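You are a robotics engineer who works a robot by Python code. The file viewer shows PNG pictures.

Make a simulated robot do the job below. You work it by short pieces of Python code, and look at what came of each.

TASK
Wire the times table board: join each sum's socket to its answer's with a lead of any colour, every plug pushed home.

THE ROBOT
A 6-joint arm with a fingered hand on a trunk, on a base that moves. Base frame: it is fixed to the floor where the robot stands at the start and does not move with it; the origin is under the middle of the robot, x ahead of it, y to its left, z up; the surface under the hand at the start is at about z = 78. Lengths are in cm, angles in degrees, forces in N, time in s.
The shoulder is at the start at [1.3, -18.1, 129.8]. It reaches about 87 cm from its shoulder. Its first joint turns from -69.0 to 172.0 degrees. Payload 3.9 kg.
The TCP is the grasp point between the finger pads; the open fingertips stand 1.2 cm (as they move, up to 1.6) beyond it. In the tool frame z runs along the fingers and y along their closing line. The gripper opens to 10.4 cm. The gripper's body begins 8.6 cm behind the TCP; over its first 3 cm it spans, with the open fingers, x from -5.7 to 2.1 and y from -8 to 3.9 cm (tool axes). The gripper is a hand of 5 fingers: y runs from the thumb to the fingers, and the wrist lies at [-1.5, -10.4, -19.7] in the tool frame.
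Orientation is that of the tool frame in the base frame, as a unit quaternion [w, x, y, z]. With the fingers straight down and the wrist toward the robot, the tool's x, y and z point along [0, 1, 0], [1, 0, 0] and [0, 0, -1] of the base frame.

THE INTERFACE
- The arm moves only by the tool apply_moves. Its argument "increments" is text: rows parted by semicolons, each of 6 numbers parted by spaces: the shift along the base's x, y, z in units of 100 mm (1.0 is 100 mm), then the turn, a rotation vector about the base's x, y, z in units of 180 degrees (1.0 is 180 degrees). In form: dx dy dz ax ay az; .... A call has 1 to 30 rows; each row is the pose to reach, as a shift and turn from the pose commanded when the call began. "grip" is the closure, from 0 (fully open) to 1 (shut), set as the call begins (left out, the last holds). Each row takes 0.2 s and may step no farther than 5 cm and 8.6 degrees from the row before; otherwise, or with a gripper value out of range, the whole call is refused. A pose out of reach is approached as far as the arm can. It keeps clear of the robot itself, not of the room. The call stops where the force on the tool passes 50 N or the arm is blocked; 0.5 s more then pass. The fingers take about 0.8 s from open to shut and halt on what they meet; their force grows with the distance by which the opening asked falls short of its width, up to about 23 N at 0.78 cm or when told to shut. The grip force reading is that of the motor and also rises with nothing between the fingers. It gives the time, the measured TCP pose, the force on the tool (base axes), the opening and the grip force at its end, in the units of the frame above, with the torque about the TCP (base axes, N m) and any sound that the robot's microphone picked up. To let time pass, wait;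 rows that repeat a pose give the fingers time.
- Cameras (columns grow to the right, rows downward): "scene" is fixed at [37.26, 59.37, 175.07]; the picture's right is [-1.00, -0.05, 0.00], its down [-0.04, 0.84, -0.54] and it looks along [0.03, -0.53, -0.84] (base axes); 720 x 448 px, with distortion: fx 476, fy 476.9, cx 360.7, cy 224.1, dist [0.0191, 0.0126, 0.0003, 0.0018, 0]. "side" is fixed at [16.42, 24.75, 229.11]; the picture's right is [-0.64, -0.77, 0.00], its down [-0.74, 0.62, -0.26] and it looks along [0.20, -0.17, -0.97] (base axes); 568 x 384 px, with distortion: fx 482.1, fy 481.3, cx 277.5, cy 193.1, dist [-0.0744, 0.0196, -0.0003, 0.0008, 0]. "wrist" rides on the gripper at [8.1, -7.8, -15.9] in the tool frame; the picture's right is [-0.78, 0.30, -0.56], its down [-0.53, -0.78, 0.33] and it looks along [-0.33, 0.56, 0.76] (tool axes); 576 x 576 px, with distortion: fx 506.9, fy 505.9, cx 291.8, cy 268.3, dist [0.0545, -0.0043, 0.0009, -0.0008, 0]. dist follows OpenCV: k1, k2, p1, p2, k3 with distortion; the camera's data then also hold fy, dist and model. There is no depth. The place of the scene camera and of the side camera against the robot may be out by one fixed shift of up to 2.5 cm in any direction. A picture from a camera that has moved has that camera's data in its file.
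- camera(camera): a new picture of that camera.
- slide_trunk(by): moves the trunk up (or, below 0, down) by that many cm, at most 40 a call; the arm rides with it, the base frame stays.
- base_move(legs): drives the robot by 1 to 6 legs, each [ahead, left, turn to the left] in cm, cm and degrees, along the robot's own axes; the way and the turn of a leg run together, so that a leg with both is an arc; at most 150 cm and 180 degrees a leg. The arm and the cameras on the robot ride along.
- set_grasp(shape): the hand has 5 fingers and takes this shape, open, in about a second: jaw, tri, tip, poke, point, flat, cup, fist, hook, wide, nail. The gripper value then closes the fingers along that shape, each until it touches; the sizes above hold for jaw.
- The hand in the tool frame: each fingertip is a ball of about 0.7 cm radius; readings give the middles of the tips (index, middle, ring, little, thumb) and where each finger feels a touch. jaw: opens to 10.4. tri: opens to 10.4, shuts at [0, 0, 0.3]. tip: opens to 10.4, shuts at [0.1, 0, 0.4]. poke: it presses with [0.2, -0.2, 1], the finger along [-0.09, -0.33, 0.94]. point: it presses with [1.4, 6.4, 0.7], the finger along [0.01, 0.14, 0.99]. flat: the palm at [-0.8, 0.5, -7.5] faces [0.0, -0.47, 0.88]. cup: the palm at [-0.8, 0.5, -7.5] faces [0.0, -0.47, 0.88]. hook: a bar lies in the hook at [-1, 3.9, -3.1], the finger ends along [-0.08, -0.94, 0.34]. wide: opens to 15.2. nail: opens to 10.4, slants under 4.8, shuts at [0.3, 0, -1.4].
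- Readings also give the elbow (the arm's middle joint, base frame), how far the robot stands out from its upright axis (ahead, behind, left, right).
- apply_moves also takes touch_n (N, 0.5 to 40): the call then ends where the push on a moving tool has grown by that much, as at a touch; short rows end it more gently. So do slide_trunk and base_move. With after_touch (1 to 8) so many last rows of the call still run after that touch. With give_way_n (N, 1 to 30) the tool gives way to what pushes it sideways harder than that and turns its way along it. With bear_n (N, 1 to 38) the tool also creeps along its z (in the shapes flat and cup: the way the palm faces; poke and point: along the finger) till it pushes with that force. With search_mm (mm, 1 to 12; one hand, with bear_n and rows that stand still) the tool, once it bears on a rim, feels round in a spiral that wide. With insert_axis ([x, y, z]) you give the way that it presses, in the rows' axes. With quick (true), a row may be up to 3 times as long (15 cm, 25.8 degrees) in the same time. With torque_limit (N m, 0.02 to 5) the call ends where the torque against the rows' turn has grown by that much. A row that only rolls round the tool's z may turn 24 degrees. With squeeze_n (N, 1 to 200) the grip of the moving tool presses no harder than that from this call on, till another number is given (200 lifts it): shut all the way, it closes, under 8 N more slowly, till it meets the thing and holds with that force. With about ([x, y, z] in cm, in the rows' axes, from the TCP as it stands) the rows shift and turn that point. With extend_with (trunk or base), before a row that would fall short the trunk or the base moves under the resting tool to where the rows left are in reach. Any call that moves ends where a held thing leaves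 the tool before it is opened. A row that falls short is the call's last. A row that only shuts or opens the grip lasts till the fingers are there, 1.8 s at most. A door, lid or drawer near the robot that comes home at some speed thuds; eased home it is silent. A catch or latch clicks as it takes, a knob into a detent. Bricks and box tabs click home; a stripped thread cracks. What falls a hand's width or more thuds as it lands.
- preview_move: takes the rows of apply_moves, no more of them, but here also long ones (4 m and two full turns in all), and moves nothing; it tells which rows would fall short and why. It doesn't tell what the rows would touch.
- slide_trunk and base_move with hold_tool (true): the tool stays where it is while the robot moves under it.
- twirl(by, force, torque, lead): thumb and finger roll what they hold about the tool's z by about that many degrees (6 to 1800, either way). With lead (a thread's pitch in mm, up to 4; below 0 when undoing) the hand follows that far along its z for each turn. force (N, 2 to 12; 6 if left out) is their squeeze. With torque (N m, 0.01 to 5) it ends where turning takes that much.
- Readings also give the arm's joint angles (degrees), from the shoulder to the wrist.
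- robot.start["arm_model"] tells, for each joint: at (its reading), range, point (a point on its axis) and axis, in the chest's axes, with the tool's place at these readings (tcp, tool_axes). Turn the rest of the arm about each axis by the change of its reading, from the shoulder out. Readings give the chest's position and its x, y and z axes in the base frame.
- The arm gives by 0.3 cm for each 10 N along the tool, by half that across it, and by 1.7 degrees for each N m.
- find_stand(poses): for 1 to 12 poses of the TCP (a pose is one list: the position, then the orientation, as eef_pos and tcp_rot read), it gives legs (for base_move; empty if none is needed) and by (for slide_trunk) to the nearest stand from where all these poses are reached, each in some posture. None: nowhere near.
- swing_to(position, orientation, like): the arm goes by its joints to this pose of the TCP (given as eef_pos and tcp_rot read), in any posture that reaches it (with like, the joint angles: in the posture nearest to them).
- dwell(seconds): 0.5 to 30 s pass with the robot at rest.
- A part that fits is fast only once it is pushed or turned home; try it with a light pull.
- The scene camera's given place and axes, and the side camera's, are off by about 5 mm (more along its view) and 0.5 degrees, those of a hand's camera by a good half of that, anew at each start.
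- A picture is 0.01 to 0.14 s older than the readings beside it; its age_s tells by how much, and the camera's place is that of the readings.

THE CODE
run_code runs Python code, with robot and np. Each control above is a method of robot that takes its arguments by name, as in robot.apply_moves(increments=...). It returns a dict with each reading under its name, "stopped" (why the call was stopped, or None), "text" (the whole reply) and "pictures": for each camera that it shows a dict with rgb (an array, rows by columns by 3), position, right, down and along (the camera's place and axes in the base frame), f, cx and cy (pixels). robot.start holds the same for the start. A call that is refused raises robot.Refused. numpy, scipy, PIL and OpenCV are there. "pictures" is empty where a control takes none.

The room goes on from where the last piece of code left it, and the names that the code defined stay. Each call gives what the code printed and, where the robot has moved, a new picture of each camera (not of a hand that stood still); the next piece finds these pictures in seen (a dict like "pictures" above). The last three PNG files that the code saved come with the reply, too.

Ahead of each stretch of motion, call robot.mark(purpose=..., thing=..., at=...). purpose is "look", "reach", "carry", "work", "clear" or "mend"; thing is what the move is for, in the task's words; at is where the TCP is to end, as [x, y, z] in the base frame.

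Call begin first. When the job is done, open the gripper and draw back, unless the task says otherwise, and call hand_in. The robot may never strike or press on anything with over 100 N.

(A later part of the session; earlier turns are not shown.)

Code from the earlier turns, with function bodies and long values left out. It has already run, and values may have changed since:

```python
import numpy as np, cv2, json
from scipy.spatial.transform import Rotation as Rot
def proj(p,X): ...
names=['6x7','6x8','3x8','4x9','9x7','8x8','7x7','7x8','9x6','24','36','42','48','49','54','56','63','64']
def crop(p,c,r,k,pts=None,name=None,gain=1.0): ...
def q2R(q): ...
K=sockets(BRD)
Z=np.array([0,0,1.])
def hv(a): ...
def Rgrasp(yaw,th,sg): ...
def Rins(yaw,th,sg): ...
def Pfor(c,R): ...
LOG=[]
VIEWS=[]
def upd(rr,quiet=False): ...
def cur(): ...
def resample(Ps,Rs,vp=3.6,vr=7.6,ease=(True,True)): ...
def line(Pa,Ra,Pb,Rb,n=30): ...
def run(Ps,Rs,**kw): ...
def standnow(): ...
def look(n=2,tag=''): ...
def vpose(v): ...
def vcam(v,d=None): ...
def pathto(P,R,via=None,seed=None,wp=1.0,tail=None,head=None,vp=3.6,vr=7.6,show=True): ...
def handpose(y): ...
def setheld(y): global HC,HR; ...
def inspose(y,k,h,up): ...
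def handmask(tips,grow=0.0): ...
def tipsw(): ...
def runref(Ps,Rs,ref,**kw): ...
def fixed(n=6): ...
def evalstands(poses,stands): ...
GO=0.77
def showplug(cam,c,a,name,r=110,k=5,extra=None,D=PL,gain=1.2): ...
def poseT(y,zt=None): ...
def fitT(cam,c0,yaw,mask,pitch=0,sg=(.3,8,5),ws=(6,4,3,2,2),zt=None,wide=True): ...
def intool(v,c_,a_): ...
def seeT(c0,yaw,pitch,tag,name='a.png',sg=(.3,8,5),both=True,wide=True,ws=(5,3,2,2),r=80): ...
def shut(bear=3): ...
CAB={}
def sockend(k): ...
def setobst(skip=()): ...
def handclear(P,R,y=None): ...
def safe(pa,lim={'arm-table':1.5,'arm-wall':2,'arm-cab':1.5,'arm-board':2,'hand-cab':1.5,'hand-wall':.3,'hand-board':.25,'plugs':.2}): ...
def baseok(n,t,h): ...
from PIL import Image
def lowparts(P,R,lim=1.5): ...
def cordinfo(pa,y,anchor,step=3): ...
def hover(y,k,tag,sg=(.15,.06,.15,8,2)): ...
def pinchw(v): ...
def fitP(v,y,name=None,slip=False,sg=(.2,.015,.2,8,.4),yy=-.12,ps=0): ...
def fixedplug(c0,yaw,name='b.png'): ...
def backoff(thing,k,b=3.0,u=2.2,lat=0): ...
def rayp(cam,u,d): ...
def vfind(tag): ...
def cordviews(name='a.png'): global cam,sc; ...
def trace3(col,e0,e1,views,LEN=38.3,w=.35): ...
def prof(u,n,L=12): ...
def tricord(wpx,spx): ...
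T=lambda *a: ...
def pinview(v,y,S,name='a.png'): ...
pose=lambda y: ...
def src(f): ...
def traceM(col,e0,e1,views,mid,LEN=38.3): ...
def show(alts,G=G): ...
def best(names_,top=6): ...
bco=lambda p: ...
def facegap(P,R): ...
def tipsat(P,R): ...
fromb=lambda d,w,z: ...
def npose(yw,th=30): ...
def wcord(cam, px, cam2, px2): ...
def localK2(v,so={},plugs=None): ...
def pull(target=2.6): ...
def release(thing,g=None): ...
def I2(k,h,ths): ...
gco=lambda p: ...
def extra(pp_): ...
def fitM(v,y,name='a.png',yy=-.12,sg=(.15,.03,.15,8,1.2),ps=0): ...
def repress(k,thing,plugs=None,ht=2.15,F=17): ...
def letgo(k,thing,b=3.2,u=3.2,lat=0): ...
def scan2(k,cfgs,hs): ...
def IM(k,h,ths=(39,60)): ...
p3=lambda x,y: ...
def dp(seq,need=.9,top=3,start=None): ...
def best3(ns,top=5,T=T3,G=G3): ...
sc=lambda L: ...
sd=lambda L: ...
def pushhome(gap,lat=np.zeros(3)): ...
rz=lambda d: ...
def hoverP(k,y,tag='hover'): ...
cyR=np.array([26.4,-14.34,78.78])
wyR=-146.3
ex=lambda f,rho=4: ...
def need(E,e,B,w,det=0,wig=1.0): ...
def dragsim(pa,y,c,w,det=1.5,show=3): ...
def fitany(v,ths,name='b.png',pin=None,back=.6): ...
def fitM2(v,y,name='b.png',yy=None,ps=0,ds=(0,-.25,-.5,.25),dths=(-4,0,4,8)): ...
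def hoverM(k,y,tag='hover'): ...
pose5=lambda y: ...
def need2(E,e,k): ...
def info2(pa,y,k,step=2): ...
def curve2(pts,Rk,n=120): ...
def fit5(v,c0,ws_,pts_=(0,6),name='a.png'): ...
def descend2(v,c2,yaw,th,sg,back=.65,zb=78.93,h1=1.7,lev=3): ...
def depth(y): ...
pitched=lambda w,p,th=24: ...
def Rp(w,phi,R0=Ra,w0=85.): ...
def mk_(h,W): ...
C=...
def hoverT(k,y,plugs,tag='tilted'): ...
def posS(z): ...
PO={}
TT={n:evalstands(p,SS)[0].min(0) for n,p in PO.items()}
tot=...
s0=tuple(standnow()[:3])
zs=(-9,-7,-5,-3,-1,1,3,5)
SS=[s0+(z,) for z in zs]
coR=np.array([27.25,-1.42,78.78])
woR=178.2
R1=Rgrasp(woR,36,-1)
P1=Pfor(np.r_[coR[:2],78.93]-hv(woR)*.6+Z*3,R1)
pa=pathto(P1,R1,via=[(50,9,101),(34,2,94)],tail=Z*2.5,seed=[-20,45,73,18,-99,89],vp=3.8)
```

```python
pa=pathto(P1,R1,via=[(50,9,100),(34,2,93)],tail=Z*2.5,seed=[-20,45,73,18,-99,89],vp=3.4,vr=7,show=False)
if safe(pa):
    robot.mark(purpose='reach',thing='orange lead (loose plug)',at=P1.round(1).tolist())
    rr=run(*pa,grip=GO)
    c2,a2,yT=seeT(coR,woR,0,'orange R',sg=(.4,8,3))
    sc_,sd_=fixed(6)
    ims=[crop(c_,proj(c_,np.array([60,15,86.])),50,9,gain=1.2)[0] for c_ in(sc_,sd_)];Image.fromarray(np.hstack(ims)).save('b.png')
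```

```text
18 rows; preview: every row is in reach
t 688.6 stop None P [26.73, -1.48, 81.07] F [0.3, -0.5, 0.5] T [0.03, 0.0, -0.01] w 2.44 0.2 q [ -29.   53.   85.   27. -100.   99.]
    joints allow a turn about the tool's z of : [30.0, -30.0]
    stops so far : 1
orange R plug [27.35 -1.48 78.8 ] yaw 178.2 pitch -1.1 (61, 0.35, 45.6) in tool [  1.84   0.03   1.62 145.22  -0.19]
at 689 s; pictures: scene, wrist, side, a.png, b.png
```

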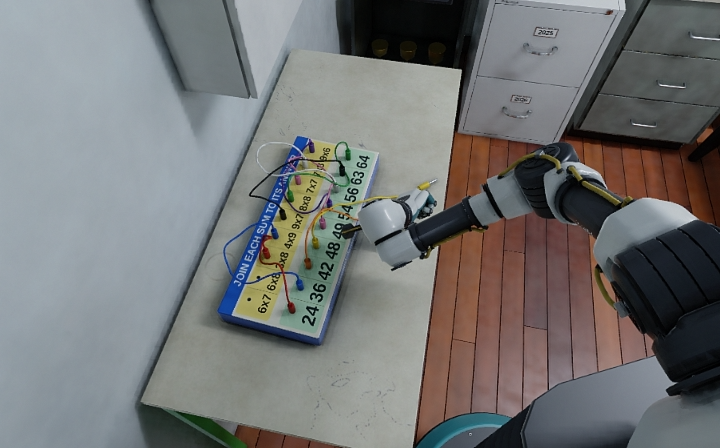

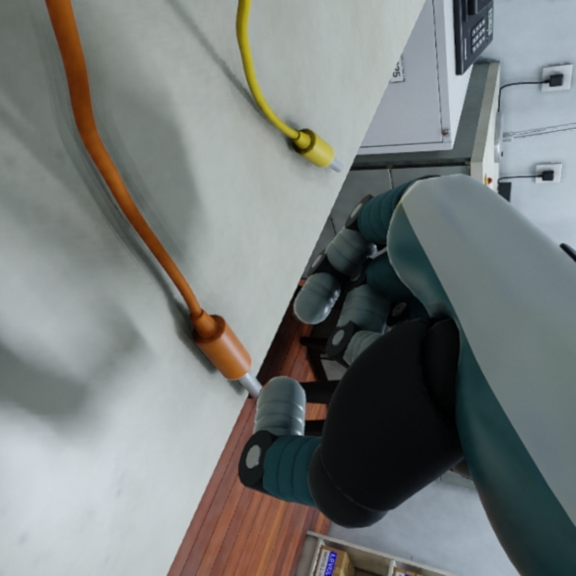

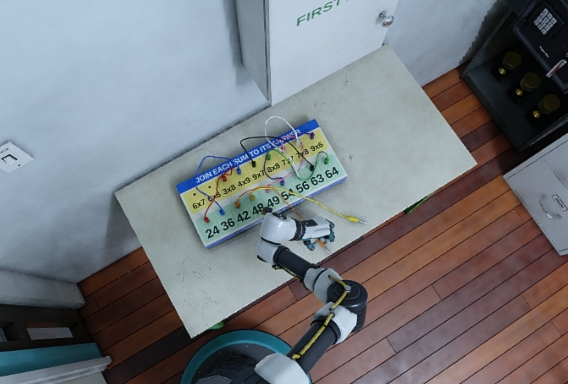

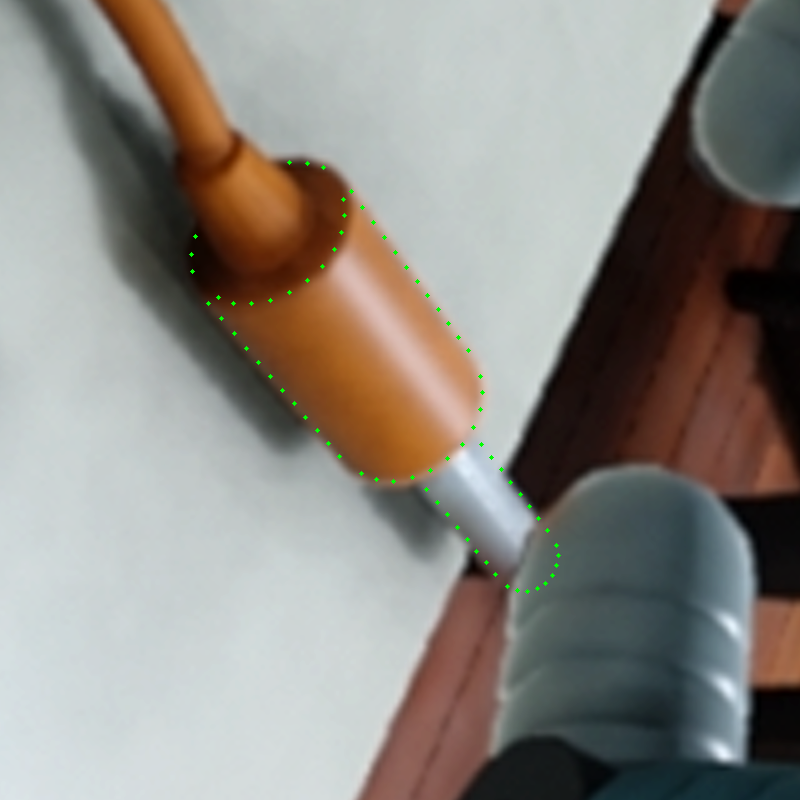

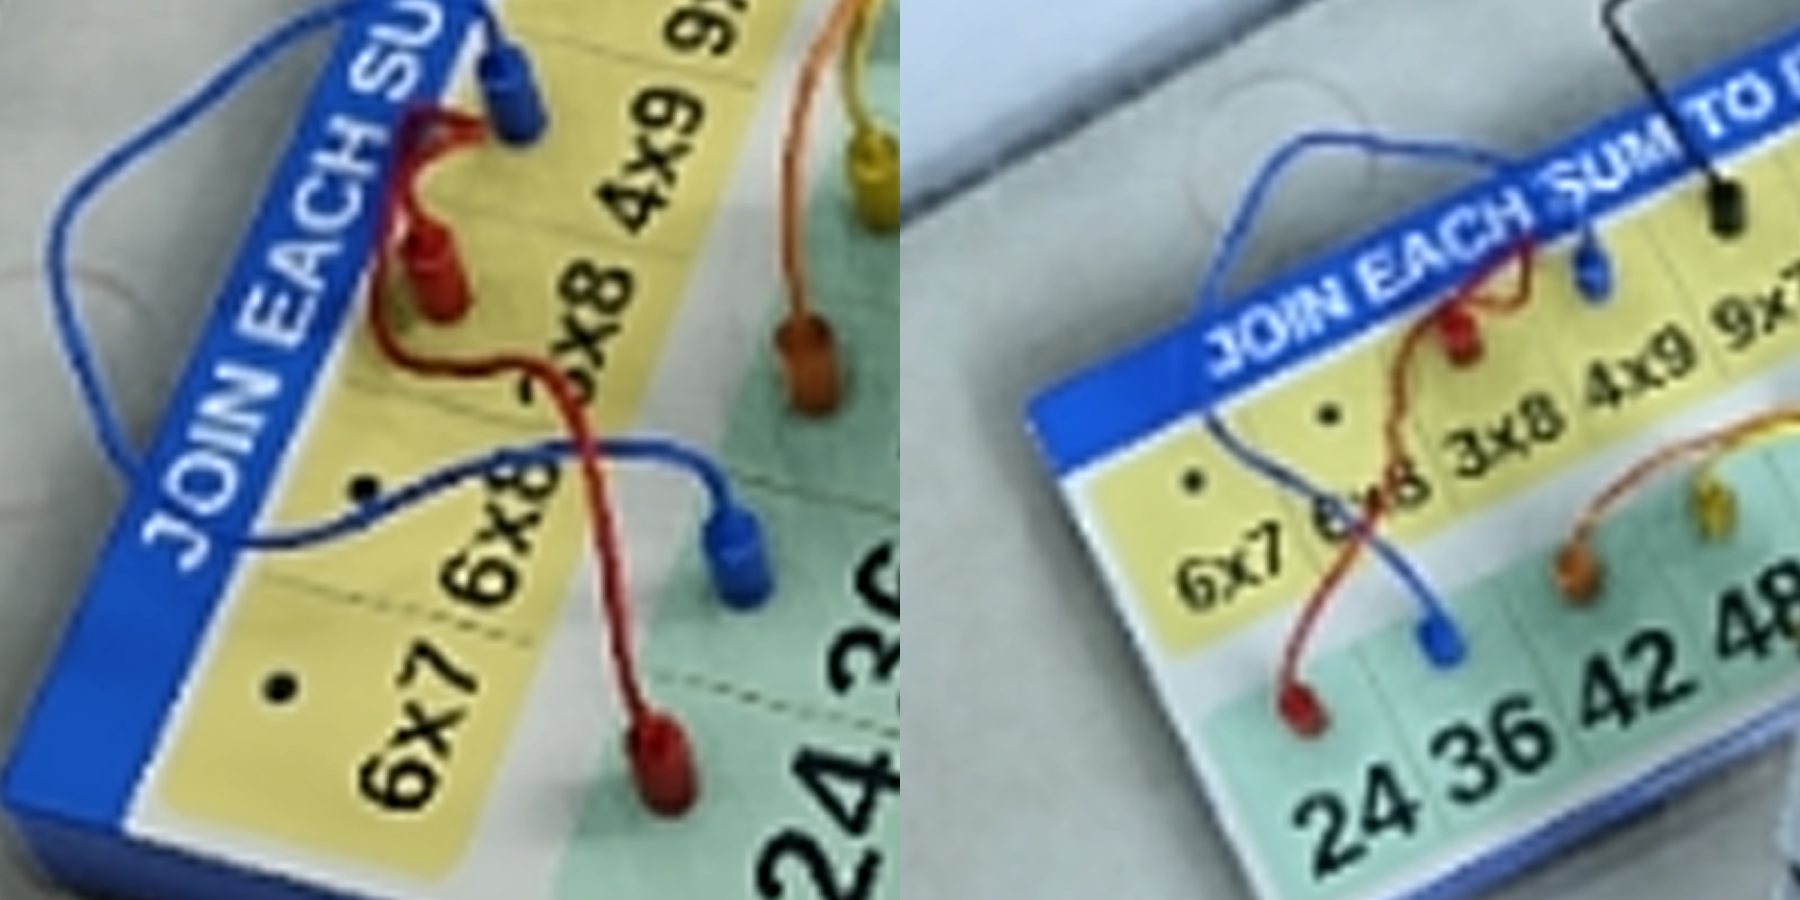

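```python
v=VIEWS[-1]
us=proj(sc_,np.array([60,15,86.])).round()-50;ud=proj(sd_,np.array([60,15,86.])).round()-50
S_=lambda p:us+(np.array(p,float)+.5)/9-.5;D_=lambda p:ud+(np.array(p,float)-[900,0]+.5)/9-.5
traceM('blue',sockend(3),sockend(10),[(sc_,S_([(480,20),(350,8),(250,55),(130,155),(65,225),(60,300),(95,410),(130,470),(245,542),(330,530),(430,480),(540,450),(650,442),(705,475)])),(sd_,D_([(1585,215),(1520,165),(1420,145),(1320,137),(1270,170),(1220,260),(1205,350),(1215,425),(1280,480),(1360,525),(1410,580)]))],CAB['blue'][8:-7:6])
traceM('red',sockend(9),sockend(2),[(sc_,S_([(625,680),(610,560),(585,440),(560,385),(520,360),(440,367),(390,345),(378,280),(395,180),(415,115),(470,120),(480,132),(440,140),(405,180)])),(sd_,D_([(1288,660),(1320,590),(1370,520),(1395,470),(1400,380),(1420,325),(1480,280),(1525,245),(1528,285),(1510,305),(1470,295)]))],[(56,18,91.5),(59,14,88),(62.5,11.5,83.7),(63,7,85),(61,6.5,89)])
print(CAB['blue'][::3].round(1).tolist());print(CAB['red'][::3].round(1).tolist());setobst()
def descend3(v,c2,yaw,th,sg,back=.65,zb=78.93,h1=1.7,lev=3):
    R=Rgrasp(yaw,th,sg);ax=np.cross(-R[:,1],-Z);R=Rot.from_rotvec(ax/np.linalg.norm(ax)*np.radians(lev)).as_matrix()@R
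    g=np.r_[c2[:2],zb]-hv(yaw)*back;P=Pfor(g,R);ref=vpose(v);print('clear',handclear(P,R).round(1))
    a=resample(*line(*ref,P+Z*h1,R),vp=.9,vr=5,ease=(True,False));hs=(1.1,.65,.42,.26,.13,.02,-.08,-.17,-.26,-.35)
    rr=runref(np.r_[a[0],[P+Z*h for h in hs]],np.r_[a[1],[R]*len(hs)],ref,touch_n=2.5);print(P,tipsw()[[0,4]].round(2).tolist());return rr
R=Rgrasp(178.2,35,-1)
robot.mark(purpose='reach',thing='orange lead (loose plug)',at=Pfor(np.r_[c2[:2],78.93]-hv(178)*.6,R).round(1).tolist())
rr=descend3(v,(c2+coR)/2,178.2,35,-1,back=.55)
v=look(2,'orange down');yT,qq=fitT(vcam(v),c2,178.2,handmask(v['tips'],.06)[0],0,(.3,5,2));c2,a2=poseT(yT);print(yT,qq,intool(v,c2,a2));showplug(vcam(v),c2,a2,'a.png',80,5);
```

```text
cost 6.8557524950383835
cost 11.424676016891691
[[60.5, 4.5, 85.8], [61.2, 4.0, 87.7], [63.0, 4.0, 88.4], [65.4, 5.4, 88.1], [67.8, 7.4, 87.7], [69.5, 9.4, 87.4], [69.7, 11.8, 86.9], [68.5, 14.3, 86.3], [66.6, 16.5, 86.3], [64.5, 17.8, 86.9], [62.3, 18.2, 88.2], [60.0, 17.7, 89.5], [57.3, 16.8, 90.1], [54.9, 16.4, 89.6], [53.7, 16.6, 87.5]]
[[54.6, 21.8, 85.8], [54.7, 21.7, 88.5], [55.0, 20.7, 90.8], [55.6, 18.4, 91.9], [56.5, 16.2, 91.5], [57.7, 14.6, 89.7], [59.3, 13.5, 87.7], [61.1, 12.6, 85.7], [62.5, 11.2, 84.1], [63.1, 9.1, 83.4], [62.9, 6.6, 84.2], [62.0, 5.1, 86.1], [60.6, 5.9, 88.3], [60.2, 7.7, 89.0], [61.2, 9.2, 87.5]]
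clear [ 0.1 31.8  1.6  4.4  2.2]
t 691.4 stop stopped in row 11: the force on the tool changed by as much as was asked; the commanded pose now lies on the row's line, as far along as the tool got P [26.9, -1.68, 77.78] F [-0.4, -0.2, 2.9] T [0.05, -0.02, 0.0] w 2.5 0.1 q [-22.  44.  76.  15. -98.  95.]
    touch : [None, None, None, None, [0.69, -2.34, -0.8]]
    joints allow a turn about the tool's z of : [50.0, -80.0]
    stops so far : 1
    stopped in row 11 : the force on the tool changed by as much as was asked; the commanded pose now lies on the row's line, as far along as the tool got
[26.87 -1.59 77.89] [[27.77, -3.68, 78.89], [27.96, 0.4, 78.81]]
[ 27.33  -1.33 179.04   0.79] (46, 0.43, 29.1) [ -0.16  -0.1   -1.01 144.06   0.86]
at 691 s; pictures: scene, wrist, side, a.png
```

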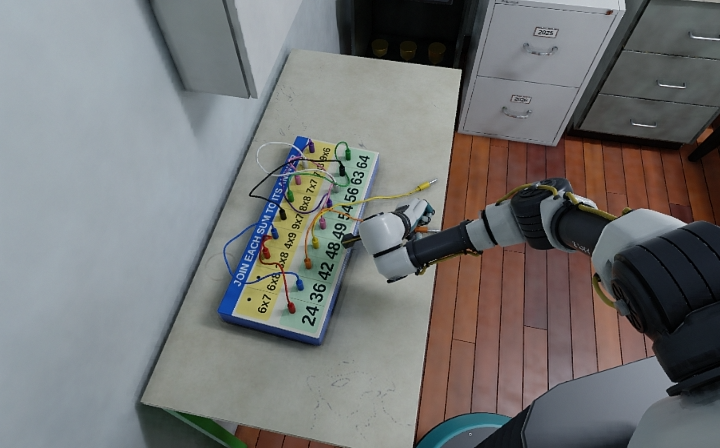

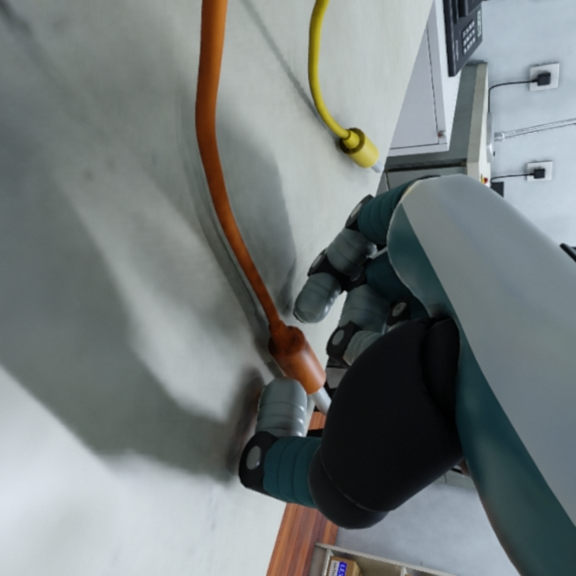

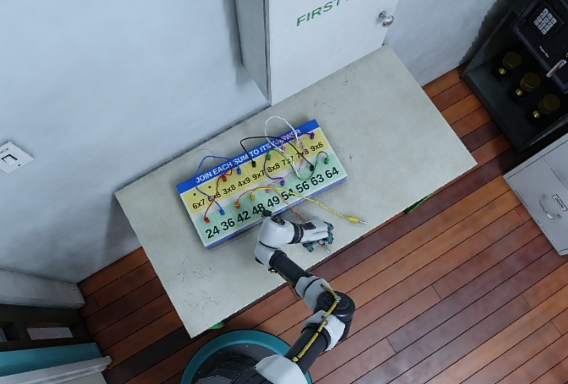

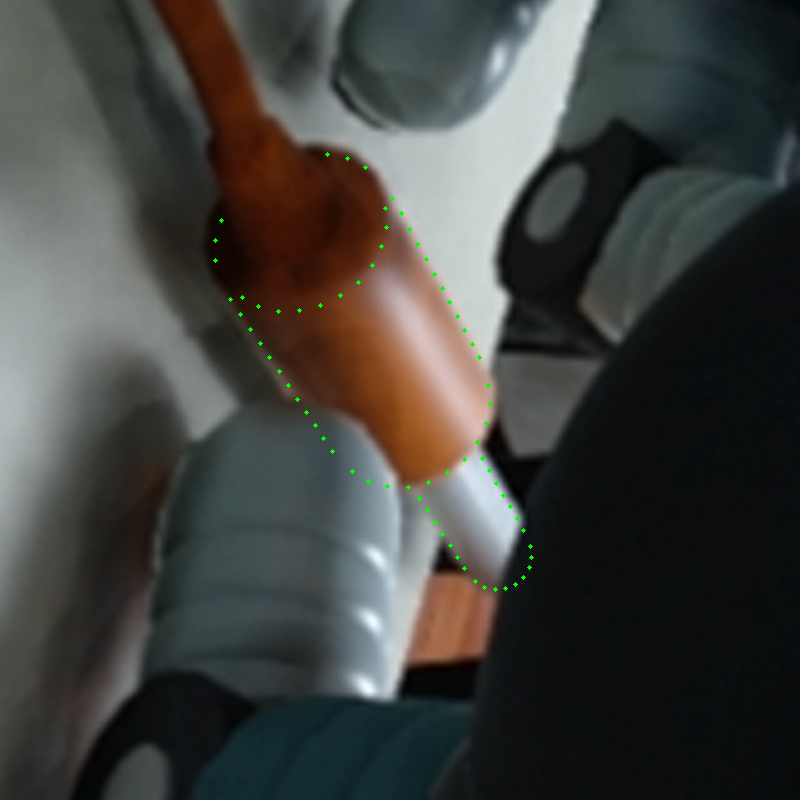

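```python
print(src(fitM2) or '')
rr=shut(4.5)
v=look(3,'orange held');y0=intool(v,c2,a2);y=fitM2(v,y0,'a.png');depth(y);setheld(y)
```

```text
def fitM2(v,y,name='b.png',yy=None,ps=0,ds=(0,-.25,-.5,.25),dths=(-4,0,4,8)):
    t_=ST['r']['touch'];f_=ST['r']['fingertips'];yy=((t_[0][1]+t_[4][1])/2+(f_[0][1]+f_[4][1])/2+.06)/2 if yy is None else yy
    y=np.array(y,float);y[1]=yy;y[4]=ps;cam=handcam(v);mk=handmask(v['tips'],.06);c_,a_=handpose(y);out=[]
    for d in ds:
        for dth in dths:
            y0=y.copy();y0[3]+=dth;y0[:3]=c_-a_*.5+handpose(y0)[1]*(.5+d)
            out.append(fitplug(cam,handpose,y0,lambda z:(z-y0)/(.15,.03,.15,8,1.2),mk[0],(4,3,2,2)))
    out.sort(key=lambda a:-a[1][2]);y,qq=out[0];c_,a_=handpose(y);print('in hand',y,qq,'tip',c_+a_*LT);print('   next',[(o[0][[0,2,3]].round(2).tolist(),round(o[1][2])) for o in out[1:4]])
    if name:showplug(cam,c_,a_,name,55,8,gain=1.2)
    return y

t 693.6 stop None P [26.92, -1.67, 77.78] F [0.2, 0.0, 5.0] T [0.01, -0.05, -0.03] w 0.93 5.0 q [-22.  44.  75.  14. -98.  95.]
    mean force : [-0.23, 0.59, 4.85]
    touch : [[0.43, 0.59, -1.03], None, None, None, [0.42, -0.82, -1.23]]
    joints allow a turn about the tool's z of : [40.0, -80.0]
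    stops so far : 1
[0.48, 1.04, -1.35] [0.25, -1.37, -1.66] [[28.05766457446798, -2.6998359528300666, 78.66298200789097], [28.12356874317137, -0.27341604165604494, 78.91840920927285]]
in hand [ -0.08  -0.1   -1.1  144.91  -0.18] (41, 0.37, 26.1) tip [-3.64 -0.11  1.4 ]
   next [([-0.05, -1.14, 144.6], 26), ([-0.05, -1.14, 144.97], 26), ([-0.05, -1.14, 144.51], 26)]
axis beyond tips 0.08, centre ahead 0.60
at 694 s; pictures: scene, wrist, side, a.png
```

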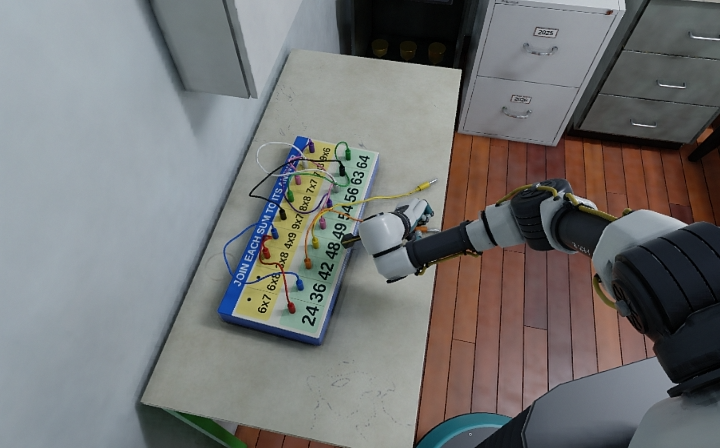

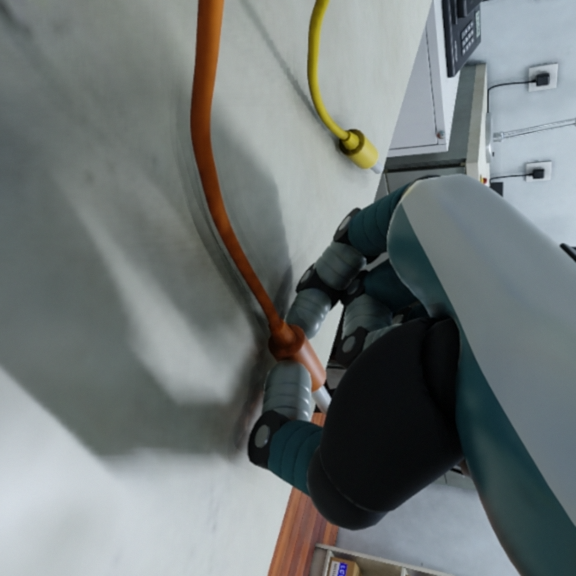

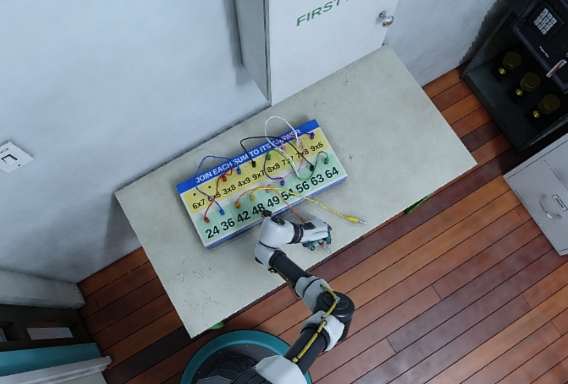

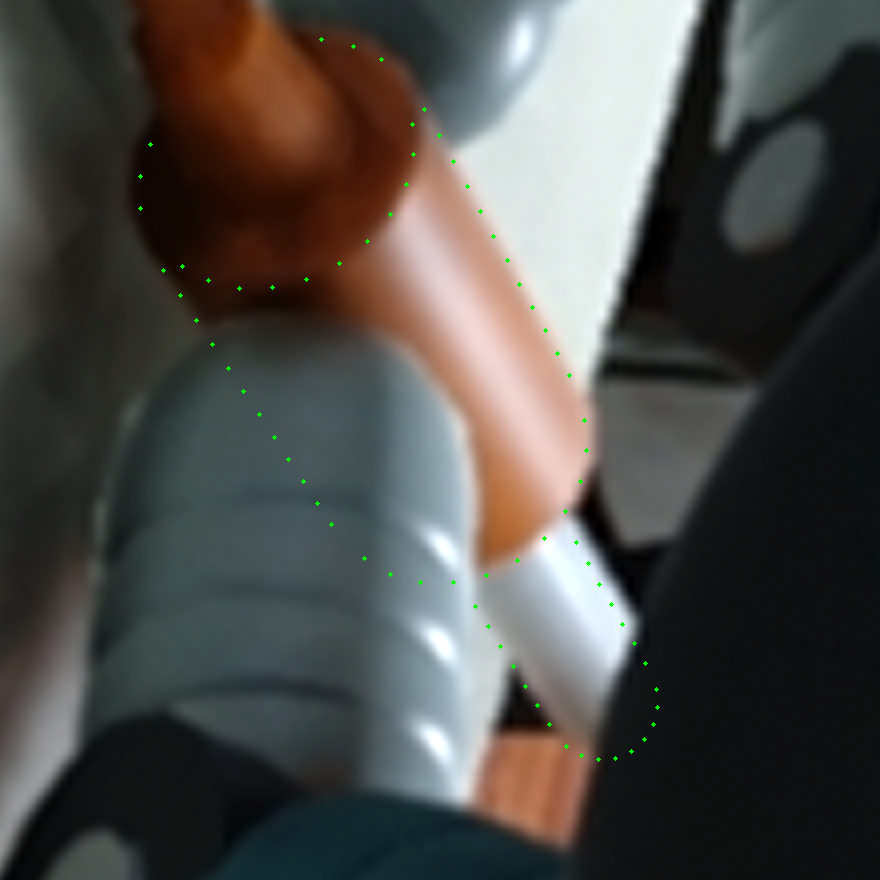

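```python
setobst(skip=('orange',))
for h in(-40,-45,-50):
    ps=[inspose(y,0,h,u) for u in(.8,-1.0)];R=Rins(h,60,-1);ps.append((Pfor(K[0]+Z*2,R),R));s1,q1=evalstands(ps,[s0+(z,) for z in(-9,-7.5,-6)]);print(h,s1.min(0).round(1),q1[0,1].round(),[handclear(*p).round(1).tolist() for p in ps])
Ph,Rh=inspose(y,0,-44,3.0+10.2)
for via in([(34,9,92),(47,22,99)],[(33,12,91),(46,26,97)]):
    pa=pathto(Ph,Rh,head=Z*2+hv(0)*.5,via=via,vp=2.4,vr=6,seed=[20,25,65,-40,-95,160]);print(safe(pa));info2(pa,y,11)
```

```text
-40 [1.6 1.5 1.4] [ 28.  15.  62. -50. -94. 159.] [[7.9, 13.9, 2.9, 2.5, -0.8], [6.1, 13.9, 1.1, 1.8, 0.4], [6.3, 10.2, 1.3, 2.5, -0.2]]
-45 [1.5 1.2 0.8] [ 31.  14.  57. -50. -97. 162.] [[7.9, 13.6, 2.9, 3.0, -0.7], [6.1, 13.6, 1.1, 2.4, 0.4], [6.3, 9.6, 1.3, 2.9, 0.1]]
-50 [0.9 0.5 0.1] [ 35.  14.  50. -50. -99. 166.] [[7.9, 13.2, 2.9, 3.5, -0.8], [6.1, 13.2, 1.1, 2.8, 0.5], [6.3, 8.9, 1.3, 3.4, 0.3]]
q0 [ -23.   47.   79.   18. -100.   96.] q1 [ 31.  14.  61. -51. -98. 158.]
arm-table 10.4, arm-wall 18.2, arm-cab 25.7, arm-board 8.6, hand-table 1.9, hand-wall 13.6, hand-cab 27.7, hand-board 3.5, self 2.8, plugs 4.5, joint 5.6, -j6 98.4, elbow 61.0, det 14.5
[[27.4, -1.7, 79.8], [30.5, 2.0, 83.8], [33.5, 6.5, 88.1], [36.8, 12.2, 91.9], [40.7, 16.8, 95.4], [45.5, 19.4, 97.9], [51.6, 20.2, 99.3], [58.3, 19.3, 99.8]]
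26 rows; preview: every row is in reach
True
[27.1 -1.7 78.6] exit [ 1.   -0.03 -0.  ] need 33.1 brg -150 anchor in tool [ 0.5  -0.49 -0.72] tipz 79.5 [ 0.8 31.5  2.3  4.3  4.7]
[28.8 -0.1 81.4] exit [1.   0.03 0.06] need 29.6 brg -152 anchor in tool [ 0.62 -0.4  -0.67] tipz 82.1 [ 3.5 31.5  5.2  6.   5.9]
[30.8  2.4 84.4] exit [0.97 0.14 0.18] need 25.6 brg -157 anchor in tool [ 0.8  -0.28 -0.53] tipz 84.5 [ 6.3 32.5  8.8  9.   8.7]
[32.9  5.5 87.3] exit [0.92 0.22 0.33] need 22.4 brg -163 anchor in tool [ 0.95 -0.2  -0.23] tipz 86.8 [ 8.9 33.8 10.4 12.9 10.7]
[34.9  9.  89.8] exit [0.84 0.25 0.49] need 20.6 brg -174 anchor in tool [ 0.98 -0.14  0.16] tipz 88.7 [11.3 34.9 11.1 15.7 13.5]
[37.  12.5 92.1] exit [0.73 0.23 0.64] need 20.6 brg 173 anchor in tool [ 0.83 -0.08  0.55] tipz 90.3 [13.8 35.6 11.9 15.8 15. ]
[39.5 15.7 94.5] exit [0.61 0.18 0.77] need 22.3 brg 159 anchor in tool [0.55 0.01 0.84] tipz 92.1 [16.4 35.6 13.  15.5 15.1]
[42.8 18.2 96.8] exit [0.47 0.09 0.88] need 24.8 brg 143 anchor in tool [0.21 0.11 0.97] tipz 93.8 [18.8 34.5 14.3 14.9 13. ]
[47.  19.8 98.4] exit [0.35 0.   0.94] need 26.9 brg 123 anchor in tool [-0.1   0.25  0.96] tipz 95.1 [20.5 31.7 15.5 14.  10.7]
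[51.6 20.2 99.3] exit [ 0.24 -0.04  0.97] need 28.5 brg 97 anchor in tool [-0.35  0.38  0.86] tipz 95.8 [21.  27.5 16.  13.2  8.9]
[56.2 19.7 99.7] exit [ 0.15 -0.05  0.99] need 29.8 brg 68 anchor in tool [-0.55  0.48  0.68] tipz 96.1 [20.9 22.4 15.9 12.9  8.2]
[60.9 18.9 99.9] exit [ 0.06 -0.02  1.  ] need 30.7 brg 45 anchor in tool [-0.66  0.59  0.47] tipz 96.2 [20.6 17.4 15.6 12.   7.3]
[ 63.9  18.9 100.1] exit [ 0.01 -0.    1.  ] need 31.5 brg 36 anchor in tool [-0.68  0.66  0.33] tipz 96.3 [20.4 14.2 15.3 12.4  7.9]
q0 [ -23.   47.   79.   18. -100.   96.] q1 [ 31.  14.  61. -51. -98. 158.]
arm-table 10.4, arm-wall 18.2, arm-cab 25.7, arm-board 8.6, hand-table 1.9, hand-wall 13.6, hand-cab 27.8, hand-board 3.5, self 2.8, plugs 4.5, joint 5.6, -j6 98.4, elbow 61.0, det 11.5
[[27.4, -1.7, 79.8], [30.0, 3.4, 83.3], [32.7, 9.2, 87.2], [35.8, 15.8, 90.6], [39.9, 20.9, 93.7], [45.2, 23.4, 96.2], [51.8, 23.2, 97.9], [58.7, 20.8, 99.1]]
27 rows; preview: every row is in reach
True
[27.1 -1.7 78.6] exit [ 1.   -0.03 -0.  ] need 33.1 brg -150 anchor in tool [ 0.5  -0.49 -0.72] tipz 79.5 [ 0.8 31.5  2.3  4.3  4.7]
[28.5  0.6 81.1] exit [1.   0.03 0.06] need 29.6 brg -154 anchor in tool [ 0.62 -0.39 -0.68] tipz 81.8 [ 3.2 31.7  5.1  6.2  6.3]
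[30.3  4.  83.8] exit [0.97 0.13 0.18] need 25.7 brg -161 anchor in tool [ 0.82 -0.21 -0.53] tipz 84.0 [ 5.8 33.1  9.   9.6  9.1]
[32.   7.7 86.3] exit [0.92 0.19 0.33] need 22.8 brg -170 anchor in tool [ 0.97 -0.06 -0.24] tipz 85.9 [ 8.4 34.7 10.6 13.8 11.5]
[33.7 11.6 88.5] exit [0.85 0.2  0.48] need 21.4 brg 178 anchor in tool [0.99 0.08 0.1 ] tipz 87.4 [10.6 36.  11.5 16.4 14.7]
[35.6 15.5 90.4] exit [0.76 0.15 0.63] need 21.6 brg 165 anchor in tool [0.88 0.22 0.43] tipz 88.7 [12.7 36.8 12.2 16.7 16.6]
[38.  19.1 92.4] exit [0.65 0.06 0.75] need 22.8 brg 151 anchor in tool [0.66 0.36 0.66] tipz 90.2 [14.9 36.9 12.9 16.3 16.4]
[41.2 21.9 94.5] exit [ 0.53 -0.04  0.85] need 24.4 brg 136 anchor in tool [0.41 0.49 0.77] tipz 91.8 [17.1 36.  13.4 15.3 14.3]
[45.4 23.4 96.3] exit [ 0.41 -0.14  0.9 ] need 25.5 brg 121 anchor in tool [0.16 0.59 0.79] tipz 93.2 [18.7 33.6 13.9 14.1 11.7]
[49.9 23.5 97.5] exit [ 0.3  -0.19  0.94] need 26.4 brg 102 anchor in tool [-0.08  0.65  0.75] tipz 94.3 [19.7 30.  14.8 12.5  9. ]
[54.5 22.4 98.3] exit [ 0.19 -0.19  0.96] need 27.5 brg 81 anchor in tool [-0.31  0.67  0.67] tipz 95.0 [20.1 25.1 15.1 12.1  7.3]
[58.8 20.7 99.1] exit [ 0.1  -0.14  0.99] need 29.1 brg 57 anchor in tool [-0.52  0.67  0.54] tipz 95.5 [20.3 20.  15.2 11.8  7.2]
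[62.8 19.3 99.8] exit [ 0.03 -0.05  1.  ] need 30.8 brg 40 anchor in tool [-0.64  0.66  0.38] tipz 96.1 [20.3 15.5 15.3 12.1  7.5]
[ 64.5  19.  100.1] exit [ 0. -0.  1.] need 31.7 brg 35 anchor in tool [-0.67  0.67  0.31] tipz 96.3 [20.3 13.6 15.3 12.6  8.1]
at 694 s; pictures: scene, wrist, side
```

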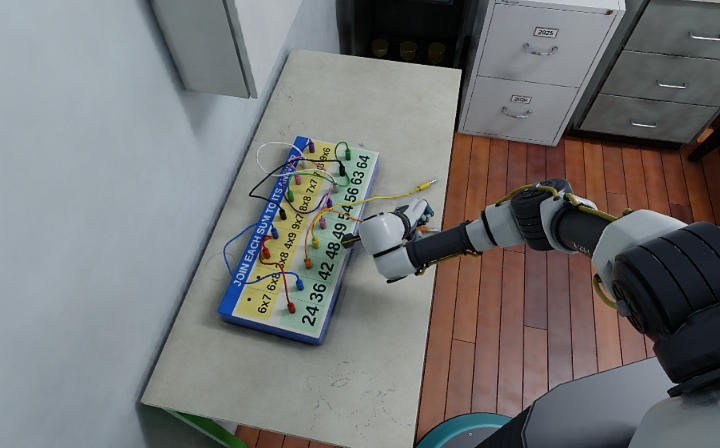

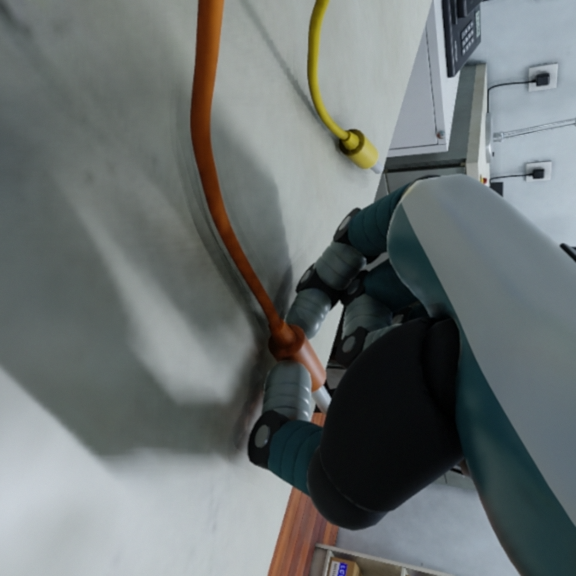

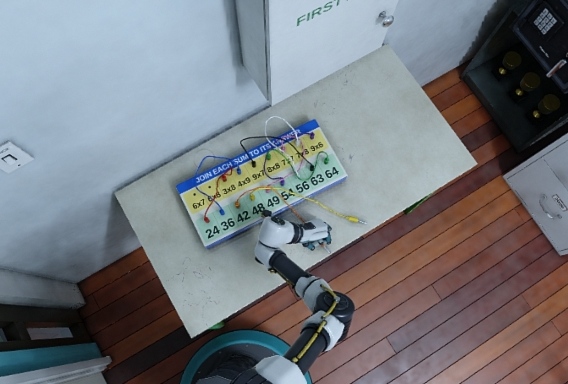

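```python
Pa,Ra=cur();c_,a_=handpose(y);st=tuple(standnow())
def Rq(w,p,R0=Ra,w0=178.2):return rz(w-w0)@Rot.from_rotvec(hv(w0+90)*np.radians(p)).as_matrix()@R0
for pos in((29,2,85),(31,9,88),(34,16,90),(39,22,92),(46,26,95)):
    print(pos,'dist %.0f brg %.0f'%(np.linalg.norm(np.array(pos)-K[11]-Z*2.7),np.degrees(np.arctan2(*(K[11]-pos)[1::-1]))))
    for p in(20,40,60,80):
        out=[]
        for w in(185,170,155,140):
            R=Rq(w,p);P=Pfor(np.array(pos,float),R);s1,q1=evalstands([(P,R)],[st]);out.append('%4.1f'%s1[0,0]+('(%3.0f %3.0f %4.0f %4.0f %4.0f)'%tuple(q1[0,0][[0,1,2,4,5]])))
        print('  %3d'%p,' '.join(out))
```

```text
(29, 2, 85) dist 25 brg 22
   20 -9.0(  0   0    0    0    0) -9.0(  0   0    0    0    0)  0.7(-49  75  102  -87  149)  1.2(-40  71   96  -93  153)
   40 -9.0(  0   0    0    0    0) -9.0(  0   0    0    0    0) -9.0(  0   0    0    0    0) -9.0(  0   0    0    0    0)
   60 -9.0(  0   0    0    0    0) -9.0(  0   0    0    0    0)  0.0(-66  68  111  -77 -166)  0.7(-54  62  110  -88 -168)
   80 -9.0(  0   0    0    0    0)  0.3(-64  49  100  -63 -159)  1.1(-55  44  103  -76 -165)  0.9(-46  41  103  -89 -166)
(31, 9, 88) dist 22 brg 7
   20 -9.0(  0   0    0    0    0)  0.4(-46  72  117  -98  147)  0.7(-39  70  112 -103  154)  1.0(-35  71  107 -104  162)
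   40 -9.0(  0   0    0    0    0) -9.0(  0   0    0    0    0) -9.0(  0   0    0    0    0) -9.0(  0   0    0    0    0)
   60 -9.0(  0   0    0    0    0) -9.0(  0   0    0    0    0) -9.0(  0   0    0    0    0) -9.0(  0   0    0    0    0)
   80 -9.0(  0   0    0    0    0) -9.0(  0   0    0    0    0) -9.0(  0   0    0    0    0) -9.0(  0   0    0    0    0)
(34, 16, 90) dist 19 brg -13
   20 -1.4(-65 110  127  -77  168) -9.0(  0   0    0    0    0) -9.0(  0   0    0    0    0) -9.0(  0   0    0    0    0)
   40  0.8(-42  49  128 -101  136)  0.5(-33  43  124 -112  141) -1.3(-64 109  128  -74 -157) -1.4(-64 116  124  -67 -151)
   60  1.0(-53  47  127  -83  155)  1.5(-41  36  125  -97  151)  0.9(-31  30  121 -109  154) -9.0(  0   0    0    0    0)
   80 -9.0(  0   0    0    0    0)  1.1(-45  27  118  -80  166)  1.3(-35  20  116  -94  164)  0.7(-26  18  111 -107  168)
(39, 22, 92) dist 18 brg -38
   20 -9.0(  0   0    0    0    0) -9.0(  0   0    0    0    0) -9.0(  0   0    0    0    0) -9.0(  0   0    0    0    0)
   40  0.5(-18  25  122 -112  108) -1.8(-65 129  130  -67 -156) -1.9(-65 136  126  -59 -152) -9.0(  0   0    0    0    0)
   60  1.9(-30  24  126  -92  126)  1.6(-21  18  121 -104  129)  0.1(-14  15  116 -114  136) -9.0(  0   0    0    0    0)
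   80  2.0(-39  22  121  -72  149)  1.0(-30  13  118  -84  148)  0.2(-20   9  113  -96  151) -0.1(-12   8  106 -109  157)
(46, 26, 95) dist 18 brg -66
   20 -9.0(  0   0    0    0    0) -9.0(  0   0    0    0    0) -9.0(  0   0    0    0    0) -9.0(  0   0    0    0    0)
   40 -9.0(  0   0    0    0    0) -9.0(  0   0    0    0    0) -9.0(  0   0    0    0    0) -9.0(  0   0    0    0    0)
   60  1.1(-11  16  119  -98  111)  0.5( -4  11  113 -107  118) -9.0(  0   0    0    0    0) -9.0(  0   0    0    0    0)
   80  1.0(-22  14  119  -77  132) -0.1(-13   7  113  -88  136) -0.6( -5   4  106  -99  142) -0.7(  3   4   97 -111  151)
at 694 s; pictures: none, as the robot has not moved
```

```python
for L_ in LOG:
    t_=L_.get('touch')
    if t_ and t_[0] and t_[4] and L_['grip_width']>.4 and 100<L_['clock']<680 and L_['gripper_force']<15:
        R=q2R(L_['tcp_rot']);print('%.0f'%L_['clock'],np.round(L_['eef_pos']).astype(int).tolist(),'x_z %.1f'%R[2,0],L_['grip_width'],L_['gripper_force'],end=' | ' )
```

```text
103 [64, -45, 78] x_z -0.7 0.98 3.8 | 109 [34, -49, 89] x_z -0.6 0.92 3.0 | 113 [58, -11, 89] x_z 0.8 0.86 2.8 | 117 [58, -11, 86] x_z 0.8 0.73 4.1 | 119 [57, -11, 85] x_z 0.5 0.86 5.3 | 142 [67, -36, 78] x_z -0.7 0.99 5.5 | 148 [47, -36, 91] x_z 0.7 0.89 2.7 | 151 [44, 10, 91] x_z 0.7 0.88 2.7 | 154 [51, 1, 88] x_z 0.7 0.88 3.1 | 157 [50, 1, 86] x_z 0.7 0.89 3.2 | 159 [50, 1, 86] x_z 0.5 0.9 3.3 | 179 [28, 10, 77] x_z 0.5 0.81 5.1 | 185 [49, -8, 89] x_z -0.9 0.78 5.2 | 187 [49, -8, 87] x_z -0.9 0.78 5.2 | 189 [49, -8, 87] x_z -0.9 0.79 4.6 | 212 [24, -29, 78] x_z -0.7 0.61 5.3 | 213 [27, -29, 82] x_z -0.6 0.52 5.0 | 218 [56, -16, 88] x_z 0.8 0.53 4.6 | 220 [57, -16, 88] x_z 0.8 0.53 4.5 | 222 [57, -16, 91] x_z 0.8 0.53 5.0 | 223 [57, -16, 94] x_z 0.8 0.53 5.2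 | 226 [57, -16, 87] x_z 0.8 0.53 4.8 | 227 [56, -17, 87] x_z 0.8 0.53 5.6 | 230 [55, -14, 93] x_z 0.8 0.53 5.4 | 233 [57, -16, 88] x_z 0.8 0.53 4.7 | 235 [57, -16, 87] x_z 0.8 0.53 4.7 | 238 [60, -21, 90] x_z 0.8 0.53 4.9 | 242 [57, -16, 89] x_z 0.8 0.53 4.9 | 243 [56, -15, 87] x_z 0.8 0.53 4.7 | 245 [57, -16, 87] x_z 0.8 0.52 4.9 | 247 [56, -16, 86] x_z 0.8 0.52 4.8 | 249 [56, -16, 85] x_z 0.4 0.56 4.7 | 281 [38, 5, 77] x_z 0.5 0.84 5.2 | 285 [38, 6, 78] x_z 0.5 0.86 5.0 | 291 [48, -13, 88] x_z -0.9 0.78 4.7 | 294 [48, -13, 86] x_z -0.9 0.7 4.7 | 314 [32, 3, 78] x_z 0.5 0.85 5.7 | 320 [47, -19, 89] x_z -0.8 0.77 5.4 | 322 [46, -19, 87] x_z -0.9 0.77 4.9 | 324 [47, -19, 86] x_z -0.9 0.77 5.3 | 326 [47, -19, 85] x_z -0.9 0.74 9.9 | 334 [47, -19, 86] x_z -0.9 0.92 8.1 | 346 [47, -19, 85] x_z -0.9 1.22 0.8 | 363 [27, -38, 78] x_z -0.7 2.02 0.1 | 365 [27, -38, 78] x_z -0.7 0.92 4.9 | 369 [22, -24, 86] x_z -0.0 0.93 2.6 | 370 [22, -24, 94] x_z -0.0 0.93 3.2 | 372 [37, -12, 94] x_z -0.0 0.93 3.0 | 376 [59, -6, 89] x_z 0.7 0.82 2.9 | 379 [59, -7, 86] x_z 0.7 0.82 3.2 | 381 [58, -6, 85] x_z 0.5 0.87 6.0 | 407 [30, -41, 78] x_z -0.6 2.44 0.0 | 409 [30, -41, 78] x_z -0.6 1.08 5.3 | 413 [50, -5, 103] x_z 0.6 0.9 3.3 | 416 [61, -1, 89] x_z 0.8 0.89 3.1 | 418 [61, -2, 86] x_z 0.8 0.89 2.4 | 420 [60, -1, 85] x_z 0.5 0.96 3.7 | 427 [59, -1, 82] x_z 0.5 1.95 0.0 | 451 [40, 29, 78] x_z 0.5 0.55 5.2 | 456 [52, 6, 89] x_z -0.9 0.67 3.0 | 459 [52, 6, 87] x_z -0.9 0.62 4.2 | 460 [52, 6, 88] x_z -0.9 0.62 2.8 | 462 [52, 6, 86] x_z -0.9 0.62 2.6 | 478 [33, 25, 77] x_z 0.5 0.91 4.6 | 481 [34, 39, 85] x_z 0.5 0.85 5.1 | 486 [54, 11, 89] x_z -0.9 0.84 4.9 | 488 [53, 11, 86] x_z -0.9 0.82 5.0 | 507 [76, 32, 78] x_z -0.6 1.12 5.5 | 510 [74, 28, 107] x_z -0.8 1.01 3.4 | 514 [74, 30, 111] x_z -0.7 1.01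 3.1 | 520 [62, 3, 88] x_z 0.8 0.92 3.3 | 524 [61, 9, 86] x_z -0.2 0.91 2.7 | 527 [61, 8, 83] x_z -0.6 0.65 3.8 | 535 [60, 7, 83] x_z -0.7 0.96 5.5 | 541 [61, 4, 88] x_z 0.7 0.87 5.0 | 542 [61, 4, 87] x_z 0.7 0.87 3.9 | 545 [61, 4, 86] x_z 0.7 0.93 7.8 | 546 [60, 4, 85] x_z 0.5 0.87 9.9 | 563 [63, 32, 78] x_z 0.5 0.76 4.9 | 572 [63, 31, 77] x_z 0.4 0.94 4.8 | 575 [62, 30, 92] x_z 0.3 0.88 5.4 | 581 [54, 16, 89] x_z -0.9 0.88 4.8 | 582 [55, 16, 88] x_z -0.9 0.88 5.0 | 584 [55, 16, 87] x_z -0.9 0.89 5.1 | 613 [73, 32, 78] x_z 0.4 0.88 5.4 | 618 [75, 38, 108] x_z 0.9 0.84 3.2 | 621 [74, 39, 120] x_z 1.0 0.84 3.1 | 627 [48, 39, 93] x_z 0.5 0.84 2.9 | 632 [56, 21, 89] x_z -0.9 0.84 3.0 | 633 [55, 21, 88] x_z -0.9 0.84 2.5 | 636 [56, 21, 87] x_z -0.9 0.84 3.3 | 653 [76, 31, 78] x_z 0.5 0.85 5.1 | 654 [76, 31, 79] x_z 0.5 0.83 5.1 | 656 [76, 31, 78] x_z 0.5 0.83 5.0 | 662 [76, 31, 77] x_z 0.4 0.94 5.1 | 667 [61, 8, 88] x_z -0.9 0.74 3.0 | 669 [60, 7, 87] x_z -0.9 0.74 2.7 | 670 [60, 7, 87] x_z -0.9 0.74 3.1 | 672 [61, 9, 87] x_z -0.9 0.73 3.0 |
at 694 s; pictures: none, as the robot has not moved
```

```python
Ph,Rh=inspose(y,0,-43,3.0+10.2)
pa=pathto(Ph,Rh,head=Z*2+hv(0)*.3,via=[(32,11,92),(45,26,98.5)],vp=2.3,vr=5.5,seed=[20,25,65,-40,-95,160]);ok=safe(pa)
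if ok:
    robot.mark(purpose='carry',thing='orange lead to the 6x7 socket',at=Ph.round(1).tolist())
    rr=run(*pa,squeeze_n=8)
    v=look(3,'orange high');y=fitM2(v,y,'a.png',dths=(-8,-4,0,4,8,14,22));depth(y);setheld(y)
    sc_,sd_=fixed(5)
    ims=[crop(c_,proj(c_,np.array([56,14,92.])),75,6,gain=1.2)[0] for c_ in(sc_,sd_)];Image.fromarray(np.hstack(ims)).save('b.png')
```

```text
q0 [ -24.   47.   80.   18. -100.   96.] q1 [ 30.  14.  62. -51. -98. 158.]
arm-table 10.5, arm-wall 18.5, arm-cab 25.8, arm-board 8.7, hand-table 1.9, hand-wall 13.7, hand-cab 27.7, hand-board 3.5, self 2.8, plugs 4.7, joint 5.6, -j6 97.8, elbow 62.1, det 10.0
[[27.2, -1.7, 79.8], [29.7, 3.1, 83.8], [32.2, 8.9, 88.2], [35.1, 15.7, 91.9], [39.1, 20.8, 95.4], [44.4, 23.3, 97.8], [51.1, 23.2, 99.0], [58.4, 20.8, 99.6]]
29 rows; preview: every row is in reach
t 699.9 stop None P [64.6, 18.97, 99.95] F [0.1, 0.2, 0.5] T [0.0, -0.02, 0.02] w 0.91 3.9 q [ 30.  14.  63. -50. -98. 157.]
    touch : [[0.38, 0.62, -1.18], None, None, None, [0.26, -0.81, -1.35]]
    joints allow a turn about the tool's z of : [20.0, -320.0]
    stops so far : 1
in hand [ -0.04  -0.1   -1.08 147.97   0.36] (39, 0.31, 26.6) tip [-3.73 -0.07  1.23]
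   next [([-0.04, -1.08, 147.98], 27), ([-0.06, -1.04, 148.17], 26), ([0.0, -1.12, 148.9], 26)]
axis beyond tips 0.06, centre ahead 0.52
at 700 s; pictures: scene, wrist, side, a.png, b.png
```

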